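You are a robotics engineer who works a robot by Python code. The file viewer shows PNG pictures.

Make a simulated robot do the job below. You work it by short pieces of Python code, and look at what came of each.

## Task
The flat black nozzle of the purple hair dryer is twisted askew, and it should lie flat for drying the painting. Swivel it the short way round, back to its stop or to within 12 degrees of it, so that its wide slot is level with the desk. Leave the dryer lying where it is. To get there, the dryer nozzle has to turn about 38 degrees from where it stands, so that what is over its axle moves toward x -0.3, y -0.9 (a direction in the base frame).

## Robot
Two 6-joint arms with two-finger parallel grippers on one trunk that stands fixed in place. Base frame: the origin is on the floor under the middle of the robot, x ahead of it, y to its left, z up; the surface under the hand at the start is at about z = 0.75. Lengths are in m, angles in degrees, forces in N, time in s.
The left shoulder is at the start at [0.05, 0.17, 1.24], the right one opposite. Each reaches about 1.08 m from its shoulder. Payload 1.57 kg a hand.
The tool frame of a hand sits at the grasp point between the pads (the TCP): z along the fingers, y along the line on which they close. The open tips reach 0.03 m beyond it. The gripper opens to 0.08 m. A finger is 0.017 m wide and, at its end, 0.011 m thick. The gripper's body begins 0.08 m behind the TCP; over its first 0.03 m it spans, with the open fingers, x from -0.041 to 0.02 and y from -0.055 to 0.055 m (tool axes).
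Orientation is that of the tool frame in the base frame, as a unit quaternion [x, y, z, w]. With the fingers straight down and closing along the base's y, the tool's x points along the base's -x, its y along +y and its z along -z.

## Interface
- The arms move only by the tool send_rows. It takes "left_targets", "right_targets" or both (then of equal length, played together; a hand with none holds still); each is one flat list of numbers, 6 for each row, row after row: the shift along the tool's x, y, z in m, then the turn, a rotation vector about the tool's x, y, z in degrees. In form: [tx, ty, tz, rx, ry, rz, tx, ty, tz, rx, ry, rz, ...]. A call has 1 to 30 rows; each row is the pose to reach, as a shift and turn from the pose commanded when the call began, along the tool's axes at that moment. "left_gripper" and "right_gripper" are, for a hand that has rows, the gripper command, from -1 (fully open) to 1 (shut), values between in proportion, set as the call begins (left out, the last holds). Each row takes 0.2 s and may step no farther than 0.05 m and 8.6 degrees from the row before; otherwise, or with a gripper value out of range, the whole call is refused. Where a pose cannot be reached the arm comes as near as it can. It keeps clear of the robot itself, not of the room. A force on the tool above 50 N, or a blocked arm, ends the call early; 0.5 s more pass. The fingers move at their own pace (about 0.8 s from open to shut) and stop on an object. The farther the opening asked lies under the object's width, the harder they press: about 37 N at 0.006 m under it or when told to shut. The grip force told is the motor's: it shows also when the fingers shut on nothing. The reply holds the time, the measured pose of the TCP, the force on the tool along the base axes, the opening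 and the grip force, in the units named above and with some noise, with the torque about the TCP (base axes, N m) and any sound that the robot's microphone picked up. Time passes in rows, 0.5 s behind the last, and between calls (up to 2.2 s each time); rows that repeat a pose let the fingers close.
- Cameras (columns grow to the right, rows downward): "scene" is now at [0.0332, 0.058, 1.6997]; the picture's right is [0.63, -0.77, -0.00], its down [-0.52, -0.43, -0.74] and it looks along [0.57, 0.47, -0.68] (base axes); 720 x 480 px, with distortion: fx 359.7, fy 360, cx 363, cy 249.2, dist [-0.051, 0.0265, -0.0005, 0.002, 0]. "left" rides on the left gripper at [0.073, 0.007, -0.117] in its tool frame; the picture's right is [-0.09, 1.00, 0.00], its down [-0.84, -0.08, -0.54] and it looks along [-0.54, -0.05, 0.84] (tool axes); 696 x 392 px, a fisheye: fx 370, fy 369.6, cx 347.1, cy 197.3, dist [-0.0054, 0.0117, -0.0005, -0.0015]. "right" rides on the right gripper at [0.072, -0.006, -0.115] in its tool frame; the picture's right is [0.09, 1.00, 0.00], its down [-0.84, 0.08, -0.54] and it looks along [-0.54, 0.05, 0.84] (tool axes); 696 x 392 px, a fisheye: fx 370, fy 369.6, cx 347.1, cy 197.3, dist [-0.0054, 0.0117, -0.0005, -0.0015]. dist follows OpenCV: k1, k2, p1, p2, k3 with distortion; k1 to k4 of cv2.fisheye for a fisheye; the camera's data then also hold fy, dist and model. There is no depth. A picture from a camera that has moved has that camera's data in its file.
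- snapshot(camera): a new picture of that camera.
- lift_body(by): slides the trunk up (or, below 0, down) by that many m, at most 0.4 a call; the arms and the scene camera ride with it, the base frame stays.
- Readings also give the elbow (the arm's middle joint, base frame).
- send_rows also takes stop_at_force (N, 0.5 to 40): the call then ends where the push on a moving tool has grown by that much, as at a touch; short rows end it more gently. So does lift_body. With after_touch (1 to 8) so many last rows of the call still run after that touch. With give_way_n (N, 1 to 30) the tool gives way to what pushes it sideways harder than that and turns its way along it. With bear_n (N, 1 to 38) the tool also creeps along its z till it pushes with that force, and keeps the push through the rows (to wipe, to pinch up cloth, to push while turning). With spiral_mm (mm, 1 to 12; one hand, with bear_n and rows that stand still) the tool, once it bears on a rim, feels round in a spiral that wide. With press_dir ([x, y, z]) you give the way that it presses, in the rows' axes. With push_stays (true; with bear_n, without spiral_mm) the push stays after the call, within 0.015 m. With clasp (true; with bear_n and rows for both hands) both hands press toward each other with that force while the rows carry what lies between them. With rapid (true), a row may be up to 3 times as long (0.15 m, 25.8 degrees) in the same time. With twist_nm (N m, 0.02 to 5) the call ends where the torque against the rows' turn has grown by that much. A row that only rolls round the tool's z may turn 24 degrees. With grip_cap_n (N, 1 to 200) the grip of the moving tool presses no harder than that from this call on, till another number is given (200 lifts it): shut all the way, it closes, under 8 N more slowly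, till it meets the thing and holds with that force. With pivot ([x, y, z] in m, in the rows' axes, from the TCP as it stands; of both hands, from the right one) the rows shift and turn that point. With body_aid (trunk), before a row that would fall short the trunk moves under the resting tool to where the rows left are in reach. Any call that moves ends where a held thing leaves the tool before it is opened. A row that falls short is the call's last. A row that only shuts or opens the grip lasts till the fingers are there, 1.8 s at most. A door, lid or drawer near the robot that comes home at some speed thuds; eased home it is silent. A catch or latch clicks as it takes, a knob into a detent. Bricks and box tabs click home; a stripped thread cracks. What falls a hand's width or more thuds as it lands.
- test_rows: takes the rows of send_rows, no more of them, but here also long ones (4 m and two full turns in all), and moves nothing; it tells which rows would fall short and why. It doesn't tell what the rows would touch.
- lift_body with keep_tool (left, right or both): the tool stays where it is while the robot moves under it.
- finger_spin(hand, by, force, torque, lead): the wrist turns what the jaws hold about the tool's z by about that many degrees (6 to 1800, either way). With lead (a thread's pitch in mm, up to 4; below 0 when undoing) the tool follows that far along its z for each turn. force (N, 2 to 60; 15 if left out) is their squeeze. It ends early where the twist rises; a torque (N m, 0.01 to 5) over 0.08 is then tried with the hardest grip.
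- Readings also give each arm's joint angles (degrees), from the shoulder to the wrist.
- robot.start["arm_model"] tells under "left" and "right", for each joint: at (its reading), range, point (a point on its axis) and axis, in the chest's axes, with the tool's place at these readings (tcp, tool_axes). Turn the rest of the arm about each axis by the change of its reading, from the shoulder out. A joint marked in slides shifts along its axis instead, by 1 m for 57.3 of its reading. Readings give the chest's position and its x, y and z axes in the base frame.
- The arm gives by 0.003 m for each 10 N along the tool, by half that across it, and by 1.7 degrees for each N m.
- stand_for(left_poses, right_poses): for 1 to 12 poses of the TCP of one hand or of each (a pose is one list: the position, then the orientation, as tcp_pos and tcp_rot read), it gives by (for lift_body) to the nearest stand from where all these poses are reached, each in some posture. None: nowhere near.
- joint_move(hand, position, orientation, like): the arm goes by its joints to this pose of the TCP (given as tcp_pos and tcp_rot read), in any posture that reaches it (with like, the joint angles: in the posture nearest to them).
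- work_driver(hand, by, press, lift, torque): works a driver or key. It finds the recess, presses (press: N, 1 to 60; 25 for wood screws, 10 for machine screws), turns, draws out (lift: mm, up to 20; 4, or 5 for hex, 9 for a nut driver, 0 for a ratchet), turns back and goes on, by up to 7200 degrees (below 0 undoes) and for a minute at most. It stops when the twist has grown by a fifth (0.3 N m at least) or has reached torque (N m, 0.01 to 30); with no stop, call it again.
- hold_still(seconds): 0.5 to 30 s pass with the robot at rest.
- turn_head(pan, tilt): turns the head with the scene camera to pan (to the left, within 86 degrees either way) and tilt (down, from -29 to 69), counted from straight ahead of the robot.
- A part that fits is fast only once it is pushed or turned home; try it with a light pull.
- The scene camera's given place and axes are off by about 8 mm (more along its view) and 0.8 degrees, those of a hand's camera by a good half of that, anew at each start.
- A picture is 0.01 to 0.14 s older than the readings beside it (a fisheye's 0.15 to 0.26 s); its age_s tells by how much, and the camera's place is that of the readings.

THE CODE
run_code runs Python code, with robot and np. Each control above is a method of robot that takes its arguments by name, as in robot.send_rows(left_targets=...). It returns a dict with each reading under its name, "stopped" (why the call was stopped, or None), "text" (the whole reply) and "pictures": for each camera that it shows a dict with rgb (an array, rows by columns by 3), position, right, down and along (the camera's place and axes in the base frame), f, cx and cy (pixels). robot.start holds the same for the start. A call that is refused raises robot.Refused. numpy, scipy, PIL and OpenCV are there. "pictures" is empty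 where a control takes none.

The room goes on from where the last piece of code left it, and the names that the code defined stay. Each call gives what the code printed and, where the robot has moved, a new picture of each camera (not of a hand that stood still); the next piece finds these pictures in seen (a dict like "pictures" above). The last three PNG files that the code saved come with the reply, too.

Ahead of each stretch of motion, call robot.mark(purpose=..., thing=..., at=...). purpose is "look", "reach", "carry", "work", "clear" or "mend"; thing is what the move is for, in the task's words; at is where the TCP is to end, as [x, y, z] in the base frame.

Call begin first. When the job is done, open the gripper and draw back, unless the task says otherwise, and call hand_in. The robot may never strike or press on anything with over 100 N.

Request:
begin()

```text
The code runs in /workdir/runs/start0.
time: 0.0
left_tcp_pos: [0.7943, 0.1706, 1.0179]
left_tcp_rot: [0.001, 1.0, 0.0, -0.001]
left_wrist_force: [0.6, 0.0, -0.2]
left_torque: [0.0, -0.03, -0.02]
left_opening: 0.0799
left_grasp_force: 0.1
left_joint angles: [0.0, 0.0, 8.5, 11.1, 0.0, -90.0, 0.0]
left_elbow: [0.6909, 0.1689, 1.2349]
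right_tcp_pos: [0.8174, -0.0526, 1.0181]
right_tcp_rot: [0.0, 1.0, 0.0, -0.001]
right_wrist_force: [0.1, -0.1, 0.6]
right_torque: [-0.01, 0.01, 0.02]
right_opening: 0.0801
right_grasp_force: 0.2
right_joint angles: [-8.7, 0.0, 9.7, 11.7, 0.0, -90.0, 8.7]
right_elbow: [0.7192, -0.0685, 1.2374]
trunk travel left (down, up): [-0.745, 0.225]
chest position: [0.003, 0.0008, 1.2408]
chest axes: [[1.0, 0.0, -0.0018], [0.0, 1.0, -0.0002], [0.0018, 0.0002, 1.0]]
head pan, tilt: [39.4, 42.6]
at 0 s; pictures: scene, right, left
```

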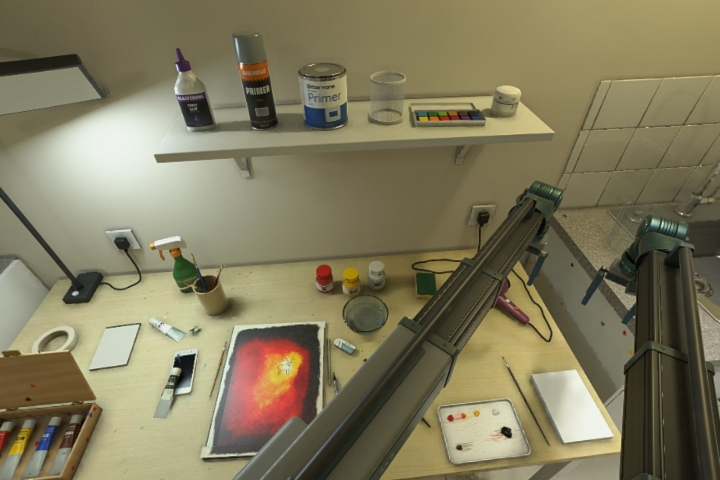

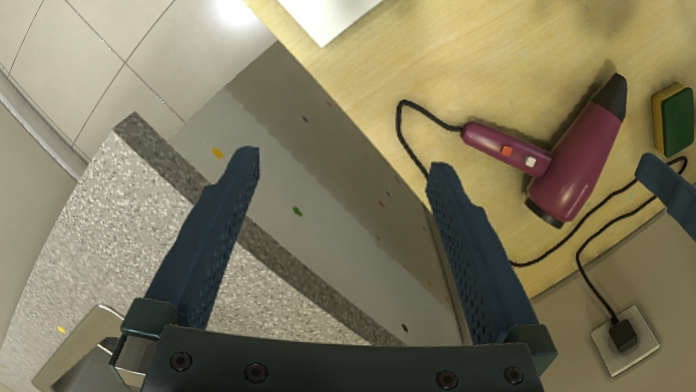

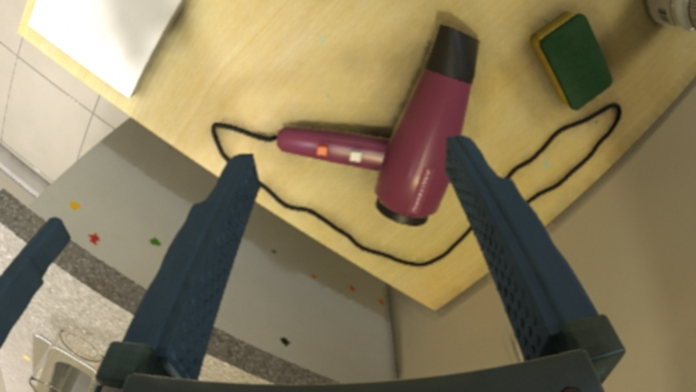

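```python
import cv2, json
from PIL import Image
S=robot.start
print(S.keys())
for k,p in S['pictures'].items():
    print(k,{a:(b if a!='rgb' else b.shape) for a,b in p.items()})
print(json.dumps(S['arm_model'],default=str))
def crop(p,box,sc,name):
    im=Image.fromarray(p['rgb']).crop(box); im=im.resize((im.width*sc,im.height*sc),Image.BICUBIC); im.save(name)
crop(S['pictures']['left'],(340,0,540,240),5,'l.png')
crop(S['pictures']['right'],(500,50,696,250),5,'r.png')
crop(S['pictures']['scene'],(400,200,600,400),5,'s.png')
```

```text
dict_keys(['stopped', 'text', 'time', 'left_tcp_pos', 'left_tcp_rot', 'left_wrist_force', 'left_torque', 'left_opening', 'left_grasp_force', 'left_joint angles', 'left_elbow', 'right_tcp_pos', 'right_tcp_rot', 'right_wrist_force', 'right_torque', 'right_opening', 'right_grasp_force', 'right_joint angles', 'right_elbow', 'trunk travel left (down, up)', 'chest position', 'chest axes', 'head pan, tilt', 'pictures', 'arm_model'])
scene {'position': array([0.0332, 0.058 , 1.6997]), 'right': array([ 0.6346, -0.7728, -0.001 ]), 'down': array([-0.5243, -0.4296, -0.7353]), 'along': array([ 0.5678,  0.4671, -0.6778]), 'f': 359.7, 'cx': 363.0, 'cy': 249.2, 'fy': 360.0, 'dist': array([-0.051 ,  0.0265, -0.0005,  0.002 ,  0.    ]), 'model': 'radial', 'age_s': 0.041, 'rgb': (480, 720, 3)}
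right {'position': array([ 0.7461, -0.0585,  1.1323]), 'right': array([-9.180e-02,  9.958e-01, -5.000e-04]), 'down': array([0.8367, 0.0774, 0.5423]), 'along': array([ 0.54  ,  0.0494, -0.8402]), 'f': 370.0, 'cx': 347.1, 'cy': 197.3, 'fy': 369.6, 'dist': array([-0.0054,  0.0117, -0.0005, -0.0015]), 'model': 'fisheye', 'age_s': 0.204, 'rgb': (392, 696, 3)}
left {'position': array([0.7218, 0.1774, 1.1366]), 'right': array([ 9.200e-02,  9.958e-01, -3.000e-04]), 'down': array([ 0.8373, -0.0772,  0.5413]), 'along': array([ 0.539 , -0.0501, -0.8407]), 'f': 370.0, 'cx': 347.1, 'cy': 197.3, 'fy': 369.6, 'dist': array([-0.0054,  0.0117, -0.0005, -0.0015]), 'model': 'fisheye', 'age_s': 0.251, 'rgb': (392, 696, 3)}
{"left": {"at": [0.0, 0.0, 8.52, 11.05, 0.0, -89.96, 0.0], "range": [[-107.0, 107.0], [0.0, 0.0], [0.0, 14.0], [0.0, 14.0], [-164.0, 164.0], [-115.0, 115.0], [-172.0, 172.0]], "point": [[0.048, 0.1698, -0.1092], [0.0478, 0.1698, 0.0008], [0.4765, 0.1698, 0.0016], [0.6893, 0.1698, 0.002], [0.6893, 0.1698, 0.002], [0.7893, 0.1698, 0.0022], [0.7895, 0.1698, -0.0628]], "axis": [[-0.0018, -0.0002, 1.0], [0.0, 0.0, 0.0], [1.0, 0.0, 0.0018], [1.0, 0.0, 0.0018], [-1.0, 0.0, -0.0018], [0.0, -1.0, -0.0002], [-0.0025, -0.0002, 1.0]], "slides": [false, false, true, true, false, false, false], "tcp": [0.7899, 0.1698, -0.2178], "tool_axes": [[-1.0, 0.0, -0.0025], [0.0, 1.0, 0.0002], [0.0025, 0.0002, -1.0]]}, "right": {"at": [-8.74, 0.01, 9.69, 11.74, -0.01, -89.96, 8.75], "range": [[-107.0, 107.0], [0.0, 0.0], [0.0, 14.0], [0.0, 14.0], [-164.0, 164.0], [-115.0, 115.0], [-172.0, 172.0]], "point": [[0.048, -0.1702, -0.1092], [0.0478, -0.1702, 0.0008], [0.4918, -0.1019, 0.0016], [0.7141, -0.0677, 0.002], [0.7141, -0.0677, 0.002], [0.8129, -0.0525, 0.0022], [0.8131, -0.0525, -0.0628]], "axis":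 [[0.0018, 0.0002, -1.0], [0.0, 0.0, 0.0], [0.9884, 0.152, 0.0018], [0.9884, 0.152, 0.0018], [0.9884, 0.152, 0.0018], [0.152, -0.9884, 0.0003], [0.0026, 0.0001, -1.0]], "slides": [false, false, true, true, false, false, false], "tcp": [0.8135, -0.0525, -0.2178], "tool_axes": [[-1.0, 0.0, -0.0026], [0.0, 1.0, 0.0001], [0.0026, 0.0001, -1.0]]}}
at 0 s; pictures: l.png, r.png, s.png
```

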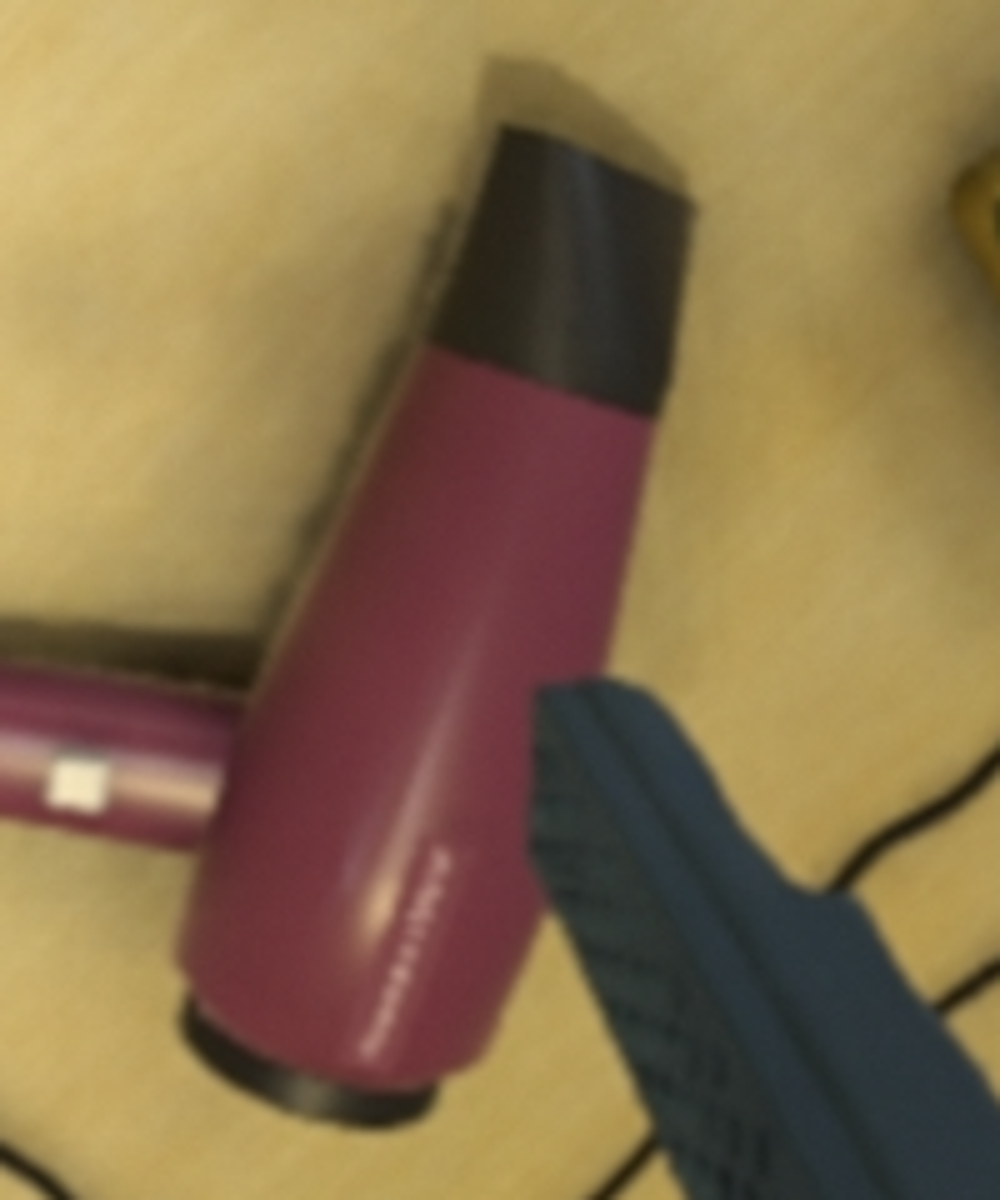

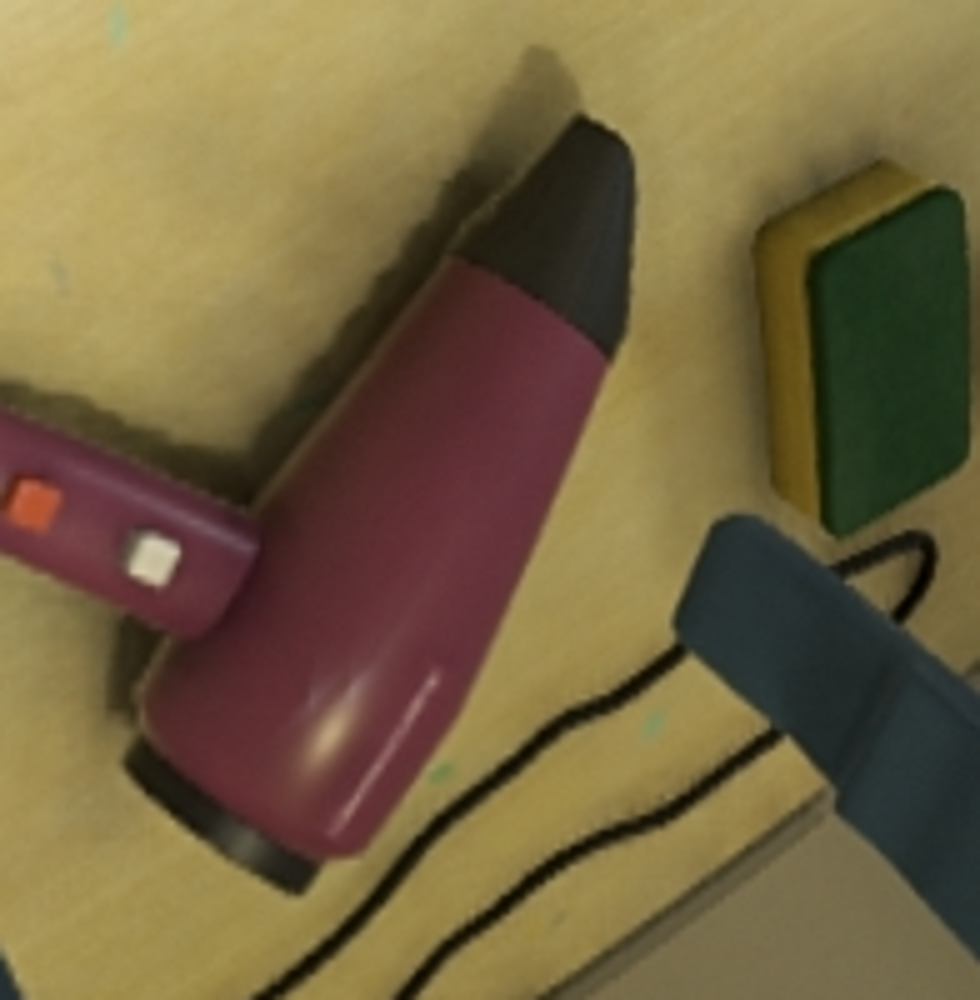

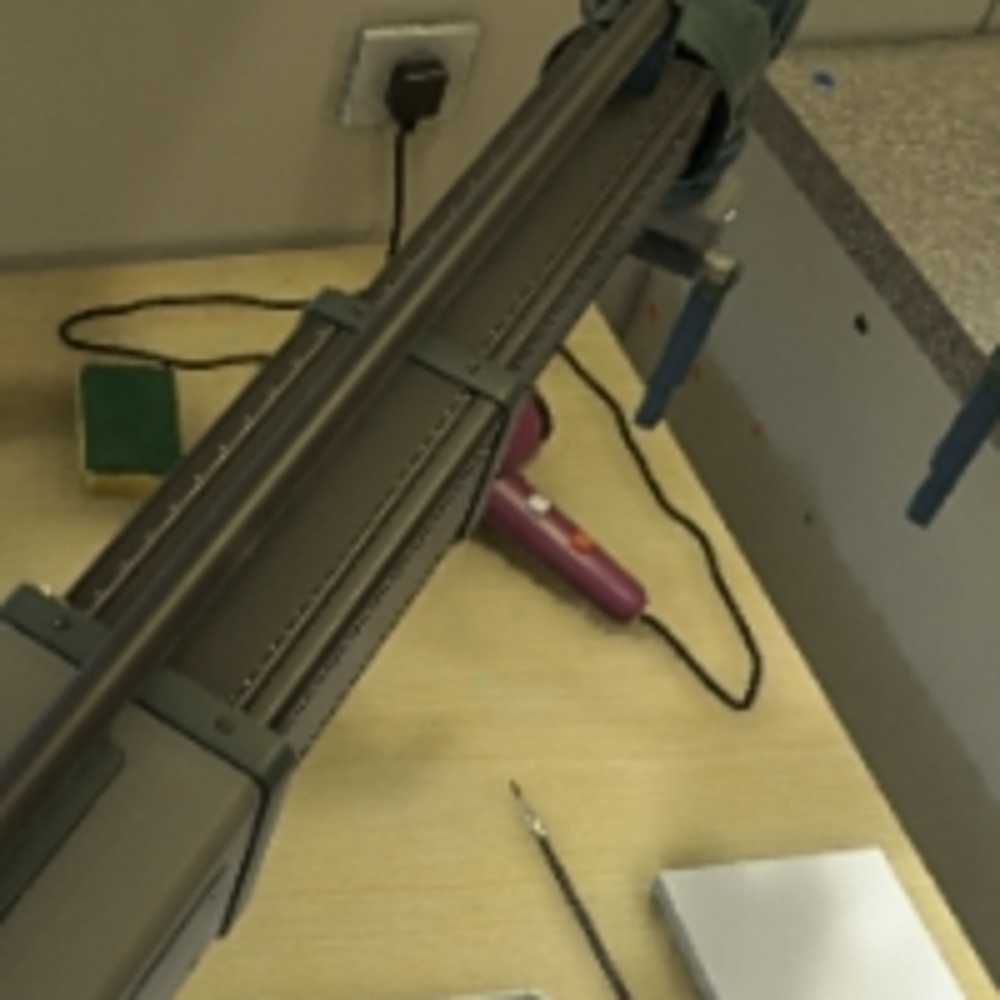

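```python
from scipy.spatial.transform import Rotation as R
from scipy.optimize import least_squares
np.set_printoptions(precision=4,suppress=True)
def Kof(p): return np.array([[p['f'],0,p['cx']],[0,p['fy'],p['cy']],[0,0,1.]])
def Rc(p):
    M=np.stack([p['right'],p['down'],p['along']],1); u,s,vt=np.linalg.svd(M); return u@vt
def ray(p,uv):
    a=np.array(uv,float).reshape(1,1,2)
    if p['model']=='fisheye': n=cv2.fisheye.undistortPoints(a,Kof(p),np.array(p['dist'],float))
    else: n=cv2.undistortPoints(a,Kof(p),np.array(p['dist'],float))
    d=Rc(p)@np.array([*n.ravel(),1]); return np.array(p['position']),d/np.linalg.norm(d)
def proj(p,X):
    X=np.atleast_2d(X); c=(X-p['position'])@Rc(p)
    if p['model']=='fisheye':
        r=np.hypot(c[:,0],c[:,1]); th=np.arctan2(r,c[:,2]); k=p['dist']
        td=th*(1+k[0]*th**2+k[1]*th**4+k[2]*th**6+k[3]*th**8)
        s=td/np.maximum(r,1e-9)
        return np.stack([p['f']*c[:,0]*s+p['cx'],p['fy']*c[:,1]*s+p['cy']],1)
    return cv2.projectPoints(c.reshape(-1,1,3),np.zeros(3),np.zeros(3),Kof(p),np.array(p['dist'],float))[0].reshape(-1,2)
def tri(obs):
    A=np.zeros((3,3));b=np.zeros(3);rs=[]
    for p,uv in obs:
        o,d=ray(p,uv);M=np.eye(3)-np.outer(d,d);A+=M;b+=M@o;rs.append((o,M))
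    X=np.linalg.solve(A,b); return X,[round(float(np.linalg.norm(M@(X-o))),4) for o,M in rs]
def onz(p,uv,z):
    o,d=ray(p,uv); return o+d*(z-o[2])/d[2]
L0,R0,C0=[S['pictures'][k] for k in('left','right','scene')]
print('white',tri([(L0,(355.3,156.3)),(R0,(530.5,161.5)),(C0,(507.5,300.3))]))
print('white',tri([(L0,(355.3,156.3)),(R0,(530.5,161.5))]))
print('red',tri([(L0,(321.5,151)),(R0,(506.3,150.3)),(C0,(515.7,308))]))
print('red',tri([(L0,(321.5,151)),(R0,(506.3,150.3))]))
print('green spot',tri([(L0,(322,40)),(R0,(523.5,54))]))
print('green spot2',tri([(L0,(545,165)),(R0,(630.5,194.5))]))
for nm,uv in dict(tipL=(440,25),tipR=(479,41),baseL=(425.5,68.5),baseR=(471,83),rear=(400,218)).items():
    print(nm,onz(L0,uv,0.79))
for k in ('left','right'):
    Image.fromarray(S['pictures'][k]['rgb']).resize((696*2,392*2),Image.BICUBIC).save(k+'.png')
Image.fromarray(C0['rgb']).resize((1440,960),Image.BICUBIC).save('scene.png')
```

```text
white (array([0.8998, 0.1672, 0.7878]), [0.005, 0.0022, 0.0042])
white (array([0.9019, 0.1698, 0.7788]), [0.002, 0.002])
red (array([0.8913, 0.1332, 0.784 ]), [0.0038, 0.0018, 0.003])
red (array([0.8924, 0.1342, 0.778 ]), [0.002, 0.002])
green spot (array([0.7833, 0.1456, 0.7369]), [0.0056, 0.0056])
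green spot2 (array([0.9641, 0.4367, 0.7153]), [0.0007, 0.0007])
tipL [0.7629 0.2598 0.79  ]
tipR [0.7787 0.2984 0.79  ]
baseL [0.8052 0.2447 0.79  ]
baseR [0.8214 0.2909 0.79  ]
rear [0.9783 0.2155 0.79  ]
at 0 s; pictures: left.png, right.png, scene.png
```

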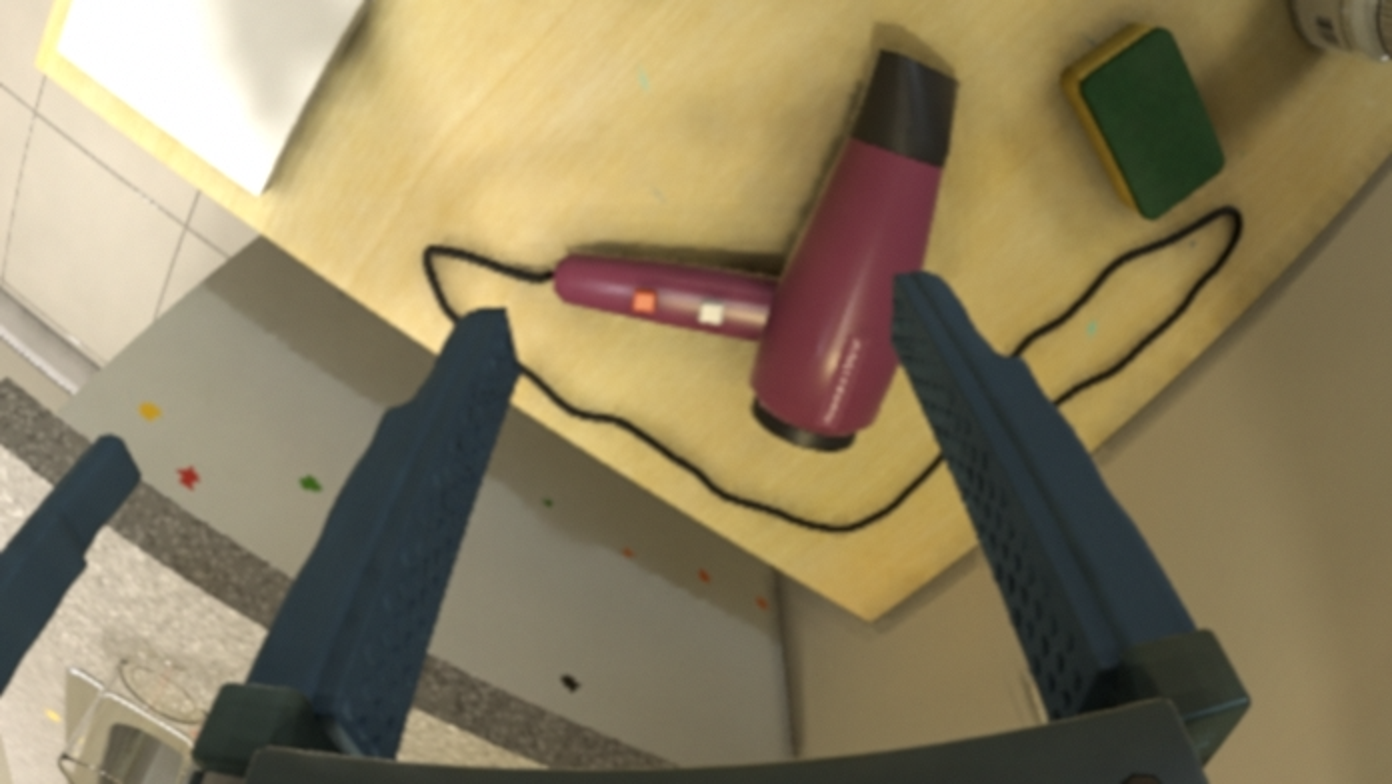

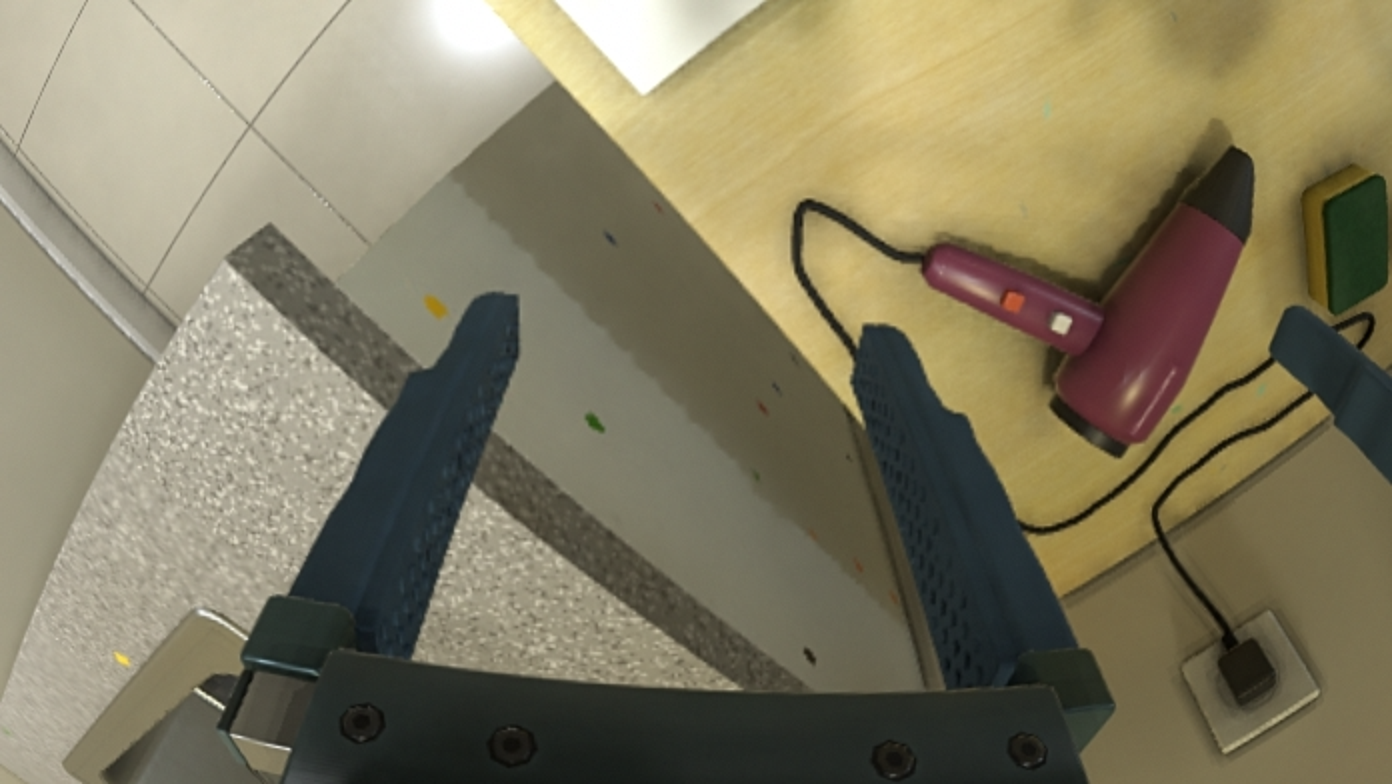

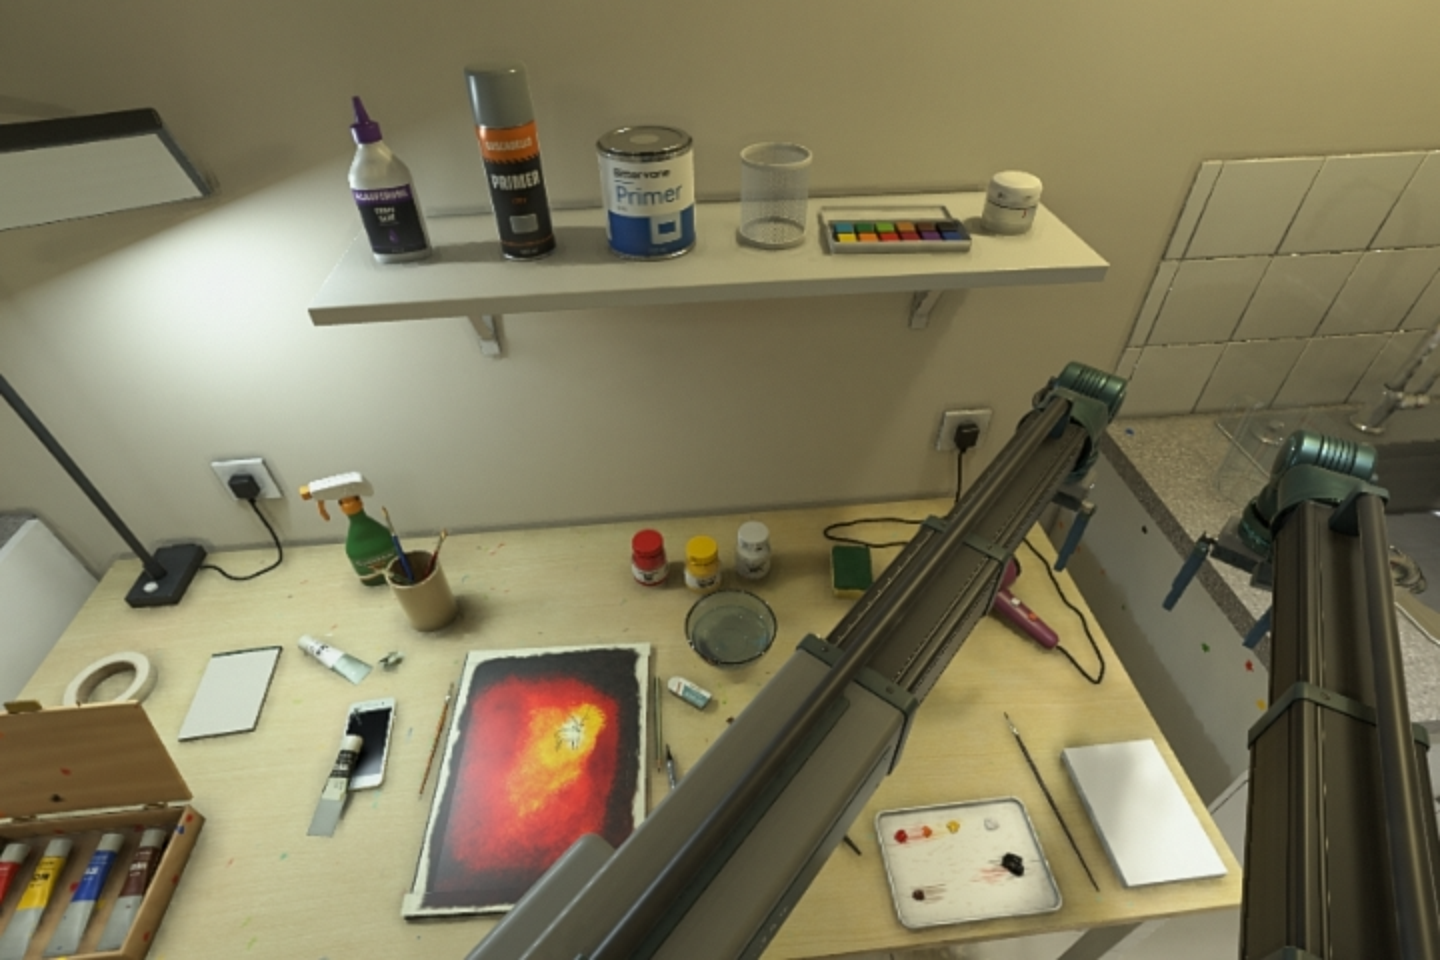

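```python
print('desk edge (R0)');
for uv in [(245,0),(277,40),(350,116),(425,205)]: print(onz(R0,uv,0.75))
print('desk edge (L0)');
for uv in [(19,33),(130,118),(437,310),(690,80)]: print(onz(L0,uv,0.75))
print('desk edge (C0)');
for uv in [(620,450),(560,335),(520,262),(300,262),(400,476)]: print(onz(C0,uv,0.75))
print('stickers')
print('yellow',tri([(L0,(75,205.5)),(R0,(217.5,153))]))
print('green',tri([(L0,(155,241.5)),(R0,(297.5,211)),(C0,(603,324))]))
print('black',tri([(L0,(285,341)),(R0,(405,328)),(C0,(572,264.5))]))
print('yellow on top',tri([(L0,(26,357)),(R0,(61,329.5))]))
for z in (0.88,0.9,0.92):
    print(z,[onz(R0,uv,z) for uv in [(113,129),(200,208),(365,345)]], [onz(C0,uv,z) for uv in [(553,213),(600,270),(632,305)]],[onz(L0,uv,z) for uv in [(0,217),(110,330)]])
def rows_to(cur_p,cur_R,poses):
    out=[]
    for p,Rm in poses:
        out+=list(cur_R.inv().apply(np.array(p)-cur_p))+list((cur_R.inv()*Rm).as_rotvec(degrees=True))
    return [float(x) for x in out]
Rdown=R.from_quat([0,1,0,0])
ax=np.array([0.956,-0.293,0]);
def Rtool(tilt,yaw=-17): 
    a=np.array([np.cos(np.radians(yaw)),np.sin(np.radians(yaw)),0])
    return R.from_rotvec(a*np.radians(tilt))*R.from_euler('z',yaw,degrees=True)*Rdown
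p0=np.array(S['left_tcp_pos']);r0=R.from_quat(S['left_tcp_rot'])
for pos,t in [((0.795,0.275,1.018),0),((0.795,0.275,0.98),0),((0.795,0.275,0.9),0),((0.795,0.275,1.018),-20),((0.795,0.275,1.018),-38),((0.795,0.275,0.8),-38)]:
    print(pos,t,robot.test_rows(left_targets=rows_to(p0,r0,[(pos,Rtool(t))]))['text'])
print(robot.stand_for(left_poses=[[0.795,0.275,0.8,*Rtool(t).as_quat()] for t in (-38,-19,0)]))
```

```text
desk edge (R0)
[ 0.7654 -0.1602  0.75  ]
[ 0.8072 -0.1252  0.75  ]
[ 0.8861 -0.0426  0.75  ]
[0.9943 0.0632 0.75  ]
desk edge (L0)
[ 0.6722 -0.2538  0.75  ]
[ 0.8286 -0.1025  0.75  ]
[1.2041 0.2819 0.75  ]
[0.8155 0.6619 0.75  ]
desk edge (C0)
[ 0.6654 -0.2371  0.75  ]
[ 0.9127 -0.0141  0.75  ]
[1.1488 0.2093 0.75  ]
[0.6237 0.8508 0.75  ]
[0.2791 0.1501 0.75  ]
stickers
yellow (array([ 0.8939, -0.1624,  0.8427]), [0.0015, 0.0015])
green (array([ 0.9778, -0.0945,  0.8084]), [0.0015, 0.0037, 0.005])
black (array([1.1355, 0.0527, 0.8418]), [0.0013, 0.0053, 0.0043])
yellow on top (array([ 1.1092, -0.3871,  0.9336]), [0.0042, 0.0042])
0.88 [array([ 0.8585, -0.2451,  0.88  ]), array([ 0.9312, -0.1709,  0.88  ]), array([ 1.1133, -0.0035,  0.88  ])] [array([1.3358, 0.1919, 0.88  ]), array([ 1.1244, -0.0265,  0.88  ]), array([ 1.0309, -0.1365,  0.88  ])] [array([ 0.8756, -0.275 ,  0.88  ]), array([ 1.0783, -0.1929,  0.88  ])]
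0.9 [array([ 0.8496, -0.2303,  0.9   ]), array([ 0.9166, -0.162 ,  0.9   ]), array([ 1.0842, -0.0079,  0.9   ])] [array([1.304 , 0.1886, 0.9   ]), array([ 1.0978, -0.0244,  0.9   ]), array([ 1.0066, -0.1317,  0.9   ])] [array([ 0.8636, -0.2398,  0.9   ]), array([ 1.0505, -0.1641,  0.9   ])]
0.92 [array([ 0.8407, -0.2155,  0.92  ]), array([ 0.9019, -0.1531,  0.92  ]), array([ 1.0551, -0.0122,  0.92  ])] [array([1.2723, 0.1854, 0.92  ]), array([ 1.0712, -0.0224,  0.92  ]), array([ 0.9823, -0.127 ,  0.92  ])] [array([ 0.8516, -0.2045,  0.92  ]), array([ 1.0227, -0.1352,  0.92  ])]
(0.795, 0.275, 1.018) 0 every row is in reach
(0.795, 0.275, 0.98) 0 left hand would fall short: row 1 (row 1: the arm can't take that pose from this posture; short by 0.108 m and 16.0 degrees; no clear posture reaches the last pose from here; with body_aid the robot looks for a place from which the rows are in reach)
(0.795, 0.275, 0.9) 0 left hand would fall short: row 1 (row 1: the arm can't take that pose from this posture; short by 0.157 m and 17.0 degrees; no clear posture reaches the last pose from here; with body_aid the robot looks for a place from which the rows are in reach)
(0.795, 0.275, 1.018) -20 left hand would fall short: row 1 (row 1: the arm can't take that pose from this posture; short by 0.061 m and 15.0 degrees; no clear posture reaches the last pose from here; it does with the tool turned by [14.0, -4.0, 0.0] degrees about the base axes; with body_aid the robot looks for a place from which the rows are in reach)
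(0.795, 0.275, 1.018) -38 left hand would fall short: row 1 (row 1: the arm can't take that pose from this posture; short by 0.083 m and 33.0 degrees; no clear posture reaches the last pose from here; with body_aid the robot looks for a place from which the rows are in reach)
(0.795, 0.275, 0.8) -38 left hand would fall short: row 1 (row 1: the arm can't take that pose from this posture; short by 0.241 m and 41.0 degrees; no clear posture reaches the last pose from here; with body_aid the robot looks for a place from which the rows are in reach)
{'stopped': None, 'text': 'by: None', 'by': None, 'pictures': {}}
at 0 s; pictures: scene
```

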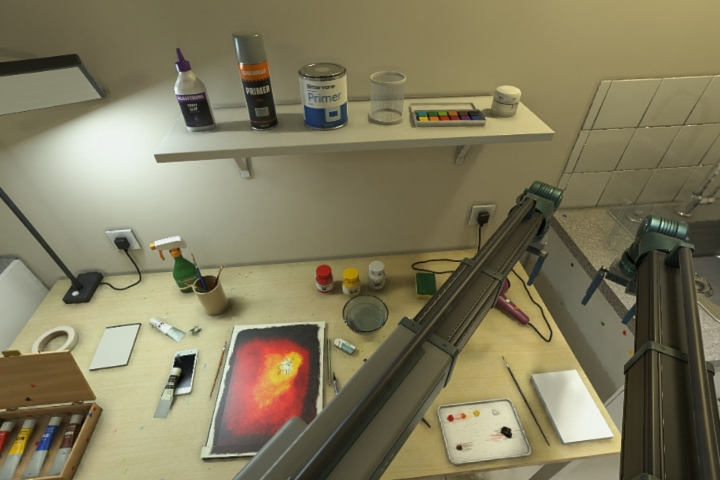

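```python
for dz in (0.002,0.005,0.01,0.02,0.03,-0.005,-0.01,-0.02,-0.03):
    print(dz,robot.test_rows(left_targets=[0,0,dz,0,0,0])['text'])
for dz in (0.01,0.03,0.1):
    print('both',dz,robot.test_rows(left_targets=[0,0,dz,0,0,0],right_targets=[0,0,dz,0,0,0])['text'])
for t in (-38,-19,-10,0):
    print(t,robot.stand_for(left_poses=[[0.795,0.275,0.8,*Rtool(t).as_quat()]])['text'])
for t in (-38,-19,-10):
    pos=(0.795,0.275,1.0179+0.22*(1-np.cos(np.radians(t))))
    print(pos,t,robot.test_rows(left_targets=rows_to(p0,r0,[(pos,Rtool(t))]))['text'])
```

```text
0.002 every row is in reach
0.005 left hand would fall short: row 1 (row 1: the arm can't take that pose from this posture; short by 0.005 m and 0.0 degrees; no clear posture reaches the last pose from here; with body_aid the robot looks for a place from which the rows are in reach)
0.01 left hand would fall short: row 1 (row 1: the arm can't take that pose from this posture; short by 0.01 m and 0.0 degrees; no clear posture reaches the last pose from here; with body_aid the robot looks for a place from which the rows are in reach)
0.02 left hand would fall short: row 1 (row 1: the arm can't take that pose from this posture; short by 0.02 m and 0.0 degrees; no clear posture reaches the last pose from here; with body_aid the robot looks for a place from which the rows are in reach)
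0.03 left hand would fall short: row 1 (row 1: the arm can't take that pose from this posture; short by 0.03 m and 0.0 degrees; no clear posture reaches the last pose from here; with body_aid the robot looks for a place from which the rows are in reach)
-0.005 left hand would fall short: row 1 (row 1: the arm can't take that pose from this posture; short by 0.005 m and 0.0 degrees; no clear posture reaches the last pose from here; with body_aid the robot looks for a place from which the rows are in reach)
-0.01 left hand would fall short: row 1 (row 1: the arm can't take that pose from this posture; short by 0.01 m and 0.0 degrees; no clear posture reaches the last pose from here; with body_aid the robot looks for a place from which the rows are in reach)
-0.02 left hand would fall short: row 1 (row 1: the arm can't take that pose from this posture; short by 0.02 m and 0.0 degrees; no clear posture reaches the last pose from here; with body_aid the robot looks for a place from which the rows are in reach)
-0.03 left hand would fall short: row 1 (row 1: the arm can't take that pose from this posture; short by 0.03 m and 0.0 degrees; no clear posture reaches the last pose from here; it does with the tool turned by [-30.0, 0.0, 0.0] degrees about the base axes; with body_aid the robot looks for a place from which the rows are in reach)
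both 0.01 left hand would fall short: row 1 (row 1: the arm can't take that pose from this posture; short by 0.01 m and 0.0 degrees; no clear posture reaches the last pose from here; with body_aid the robot looks for a place from which the rows are in reach)
right hand would fall short: row 1 (row 1: the arm can't take that pose from this posture; short by 0.01 m and 0.0 degrees; no clear posture reaches the last pose from here; with body_aid the robot looks for a place from which the rows are in reach)
both 0.03 left hand would fall short: row 1 (row 1: the arm can't take that pose from this posture; short by 0.03 m and 0.0 degrees; no clear posture reaches the last pose from here; with body_aid the robot looks for a place from which the rows are in reach)
right hand would fall short: row 1 (row 1: the arm can't take that pose from this posture; short by 0.03 m and 0.0 degrees; no clear posture reaches the last pose from here; with body_aid the robot looks for a place from which the rows are in reach)
both 0.1 left hand would fall short: row 1 (row 1: the arm can't take that pose from this posture; short by 0.1 m and 0.0 degrees; the last pose is in reach with the trunk moved by -0.1 m; with body_aid the robot looks for a place from which the rows are in reach)
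right hand would fall short: row 1 (row 1: the arm can't take that pose from this posture; short by 0.1 m and 0.0 degrees; the last pose is in reach with the trunk moved by -0.1 m; with body_aid the robot looks for a place from which the rows are in reach)
-38 by: None
-19 by: None
-10 by: None
0 by: None
(0.795, 0.275, np.float64(1.0645376342065211)) -38 left hand would fall short: row 1 (row 1: the arm can't take that pose from this posture; short by 0.112 m and 40.0 degrees; another posture of the arm reaches the last pose; with body_aid the robot looks for a place from which the rows are in reach)
(0.795, 0.275, np.float64(1.0298859133681504)) -19 left hand would fall short: row 1 (row 1: the arm can't take that pose from this posture; short by 0.082 m and 20.0 degrees; another posture of the arm reaches the last pose; with body_aid the robot looks for a place from which the rows are in reach)
(0.795, 0.275, np.float64(1.0212422943373143)) -10 every row is in reach
at 0 s; pictures: scene
```

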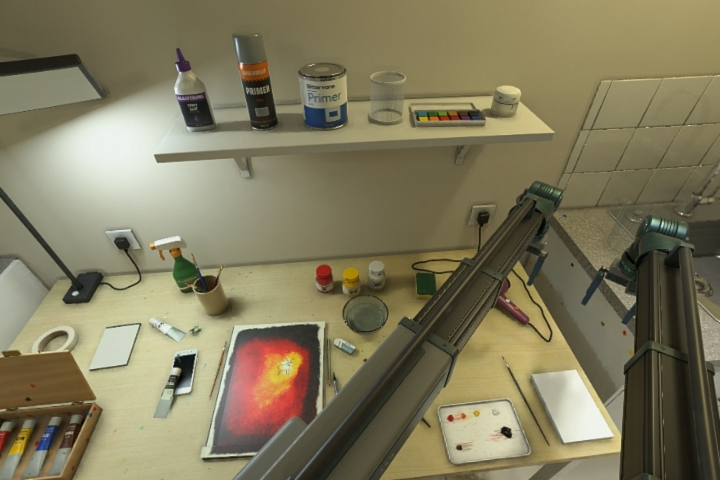

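```python
def cropg(p,box,sc,name,gam=0.6,pts=None,lines=None):
    x0,y0,x1,y1=box
    im=p['rgb'][y0:y1,x0:x1]
    im=cv2.resize(im,None,fx=sc,fy=sc,interpolation=cv2.INTER_CUBIC)
    im=(255*(im/255.)**gam).astype(np.uint8).copy()
    f=lambda q:(int(round((q[0]-x0+0.5)*sc-0.5)),int(round((q[1]-y0+0.5)*sc-0.5)))
    if pts is not None:
        for q in pts: cv2.circle(im,f(q),2,(255,0,0),-1)
    if lines is not None:
        for ln in lines: cv2.polylines(im,[np.array([f(q) for q in ln],np.int32)],False,(0,255,255),1)
    if name: Image.fromarray(im).save(name)
    return im
snL=[robot.snapshot(camera='left')['pictures']['left'] for i in range(4)]
snR=[robot.snapshot(camera='right')['pictures']['right'] for i in range(4)]
L1=dict(snL[0]);L1['rgb']=np.mean([s['rgb'] for s in snL],0).astype(np.uint8)
R1=dict(snR[0]);R1['rgb']=np.mean([s['rgb'] for s in snR],0).astype(np.uint8)
print(L1['position'],R1['position'])
cropg(L1,(410,5,500,95),10,'l.png');cropg(R1,(570,50,660,140),10,'r.png');
```

```text
[0.7218 0.1774 1.1366] [ 0.7461 -0.0585  1.1323]
at 0 s; pictures: l.png, r.png
```

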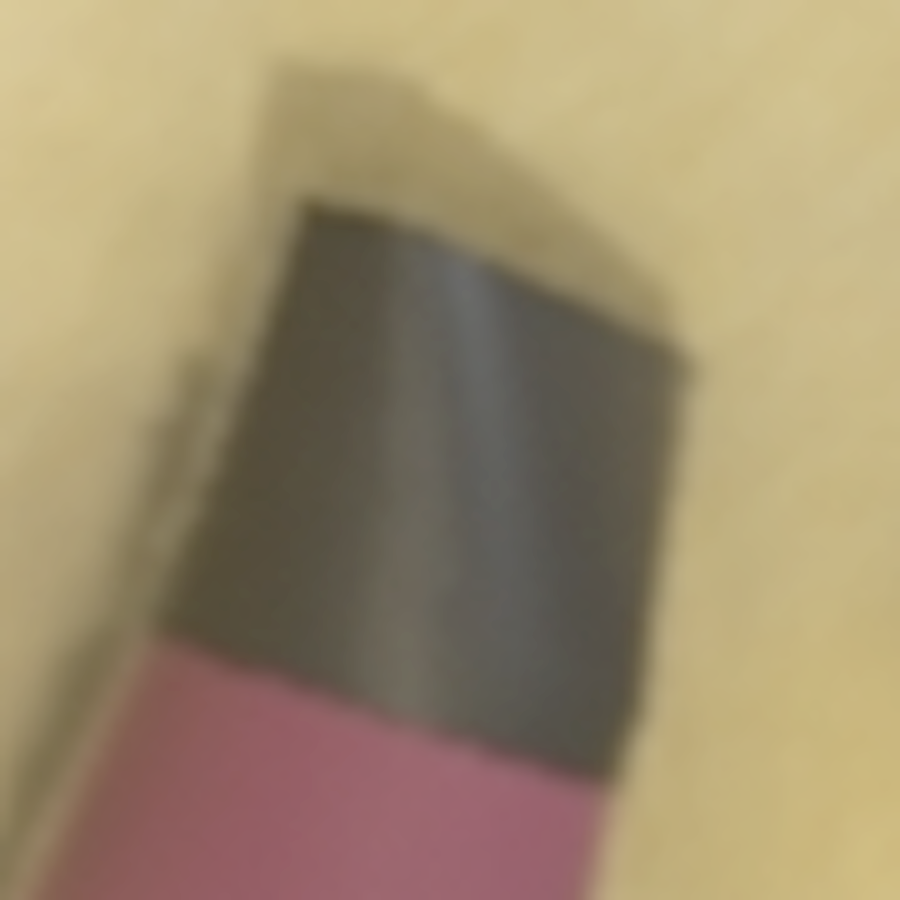

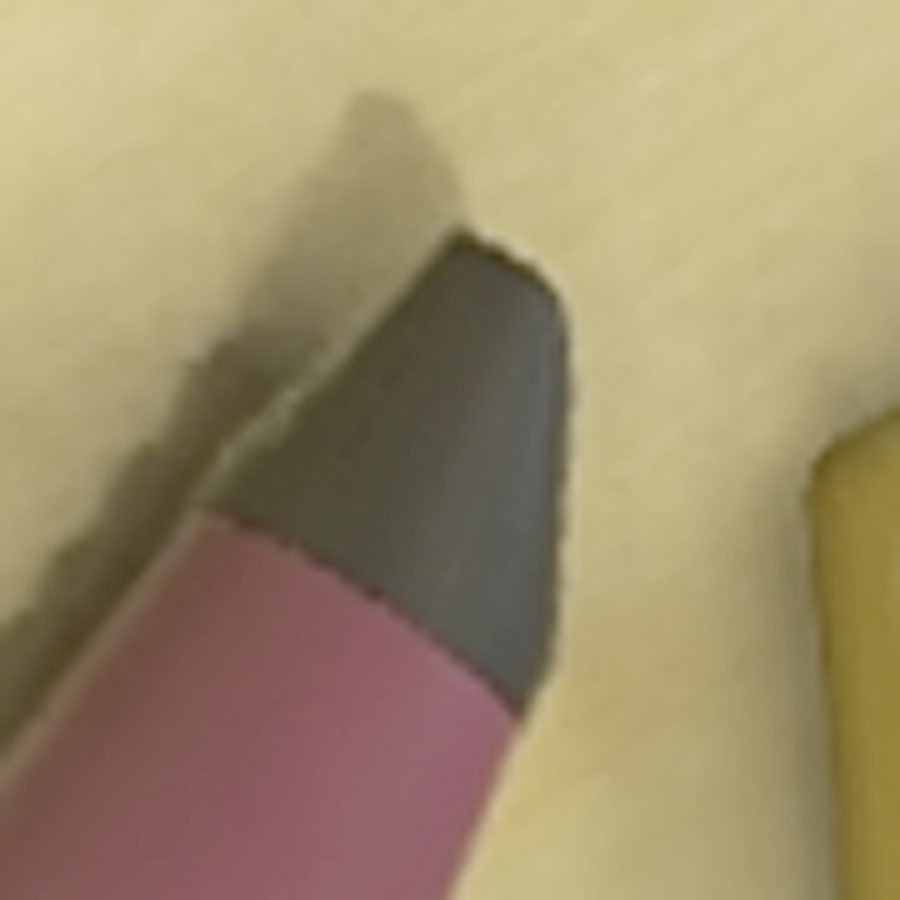

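```python
from scipy.spatial import ConvexHull
def c2p(pts,box,sc): return np.array([[(x+0.5)/sc-0.5+box[0],(y+0.5)/sc-0.5+box[1]] for x,y in pts])
def frame(yaw,pit,roll):
    # columns: a (toward rear), w (wide), n (flat normal)
    return (R.from_euler('z',yaw,degrees=True)*R.from_euler('y',pit,degrees=True)*R.from_euler('x',roll,degrees=True)).as_matrix()
TH=np.linspace(0,2*np.pi,72,endpoint=False)
def ring(c,F,s,A,B,e=2):
    cs,sn=np.cos(TH),np.sin(TH)
    cs=np.sign(cs)*np.abs(cs)**(2/e);sn=np.sign(sn)*np.abs(sn)**(2/e)
    return c+np.outer(np.full_like(TH,s),F[:,0])+np.outer(A*cs,F[:,1])+np.outer(B*sn,F[:,2])
def hull_d(P2,q):
    h=ConvexHull(P2); return (q@h.equations[:,:2].T+h.equations[:,2]).max(1)
def poly_d(P2,q):
    a=P2;b=np.roll(P2,-1,0);d=b-a
    t=np.clip(((q[:,None]-a)*d).sum(2)/(d*d).sum(1),0,1)
    return np.linalg.norm(q[:,None]-(a+t[...,None]*d),axis=2).min(1)
def noz(x):
    c=x[:3];F=frame(*x[3:6]);r0,l0,Ln,A,B=x[6:11]
    return [ring(c,F,0,r0,r0),ring(c,F,-l0,r0,r0),ring(c,F,-Ln,A,B)]
bL,bR=(410,5),(570,50)
obs0=[(L1,dict(sil=c2p([(155,630),(195,530),(240,400),(275,290),(302,203),(370,210),(450,238),(550,285),(640,330),(692,358),(675,480),(655,620),(640,715),(615,780)],bL,10),
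              seam=c2p([(160,635),(260,672),(380,715),(500,755),(610,782)],bL,10))),
      (R1,dict(sil=c2p([(198,503),(235,458),(330,370),(400,295),(460,228),(520,258),(555,290),(570,340),(566,480),(556,650),(523,715)],bR,10),
              seam=c2p([(205,508),(290,545),(380,597),(460,660),(518,715)],bR,10)))]
barL=c2p([(430,345),(350,490),(270,650)],(340,0),5);barL2=c2p([(657,420),(630,560),(607,670)],(340,0),5)
barR=c2p([(452,258),(350,385),(258,510),(610,362),(540,530),(462,705)],(500,50),5)
def res(x):
    out=[];rg=noz(x);c=x[:3];F=frame(*x[3:6])
    for (p,o),bar in zip(obs0,[np.vstack([barL,barL2]),barR]):
        out+=list(hull_d(proj(p,np.vstack(rg)),o['sil']));out+=list(poly_d(proj(p,rg[0]),o['seam']))
        out+=list(0.5*hull_d(proj(p,np.vstack([rg[0],ring(c,F,0.11,x[11],x[11])])),bar))
    out.append((x[5]+38)/2)
    return np.array(out)
x0=np.array([0.813,0.268,0.785,-17,0,-38,0.024,0.007,0.05,0.033,0.008,0.037])
f=least_squares(res,x0,x_scale=[.001]*3+[1]*3+[.001]*6);print(f.x,np.sqrt(np.mean(f.fun**2)))
xn=f.x
cropg(L1,(410,5,500,95),10,'l.png',lines=[proj(L1,r) for r in noz(xn)]);cropg(R1,(570,50,660,140),10,'r.png',lines=[proj(R1,r) for r in noz(xn)]);
```

```text
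[  0.8236   0.275    0.759  -19.5642  -5.1654 -40.8135   0.0264  -0.0039
   0.0514   0.0423   0.       0.0401] 1.1590241118454914
at 0 s; pictures: l.png, r.png
```

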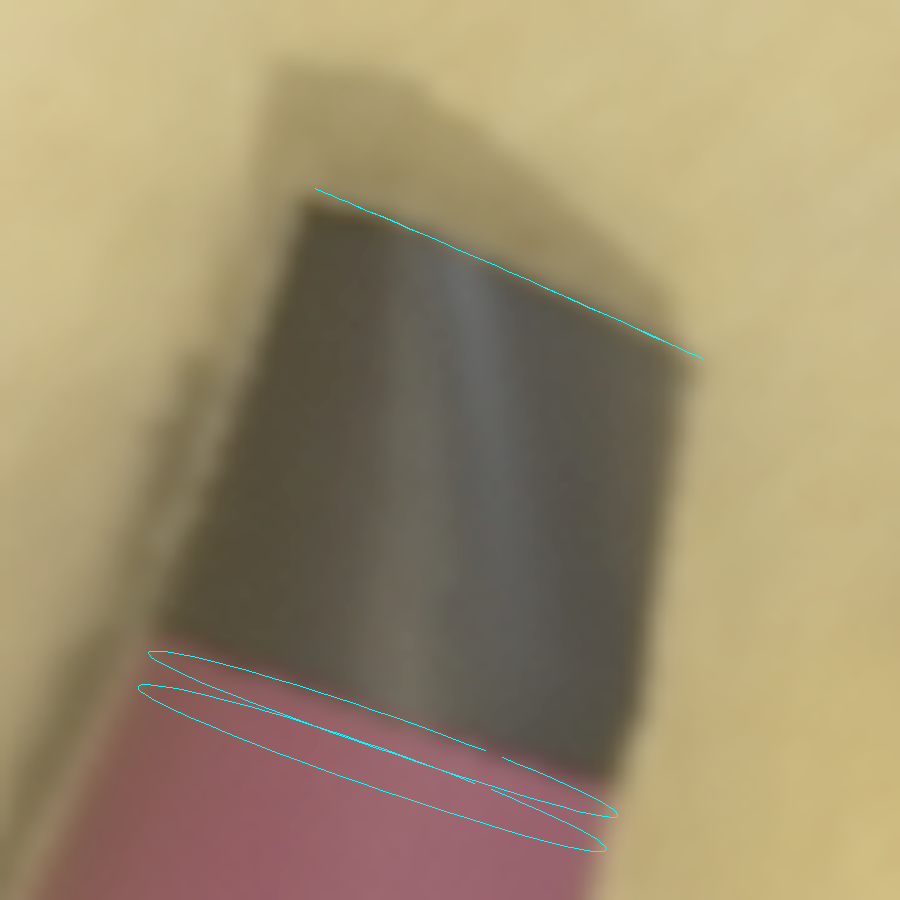

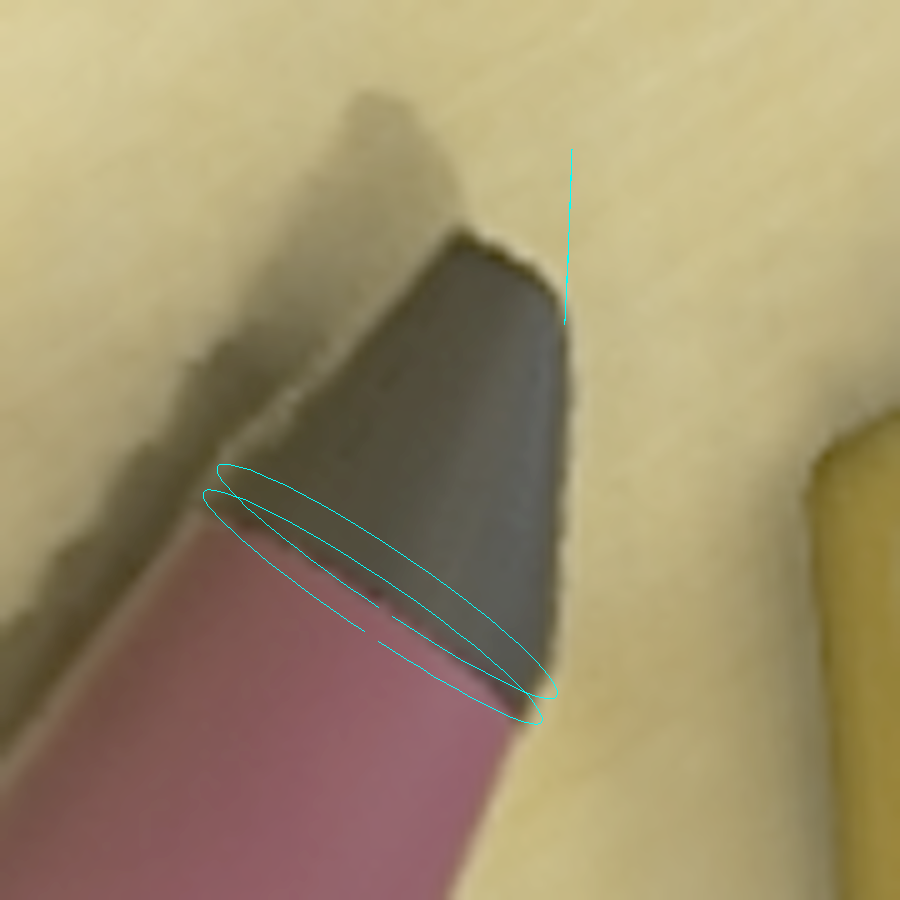

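```python
snC=[robot.snapshot(camera='scene')['pictures']['scene'] for i in range(4)]
C1=dict(snC[0]);C1['rgb']=np.mean([s['rgb'] for s in snC],0).astype(np.uint8)
cropg(L1,(0,0,696,392),3,'l.png',gam=0.8);cropg(R1,(0,0,696,392),3,'r.png',gam=0.8);cropg(C1,(340,180,720,480),5,'s.png',gam=0.8);
```

```text
at 0 s; pictures: s.png
```

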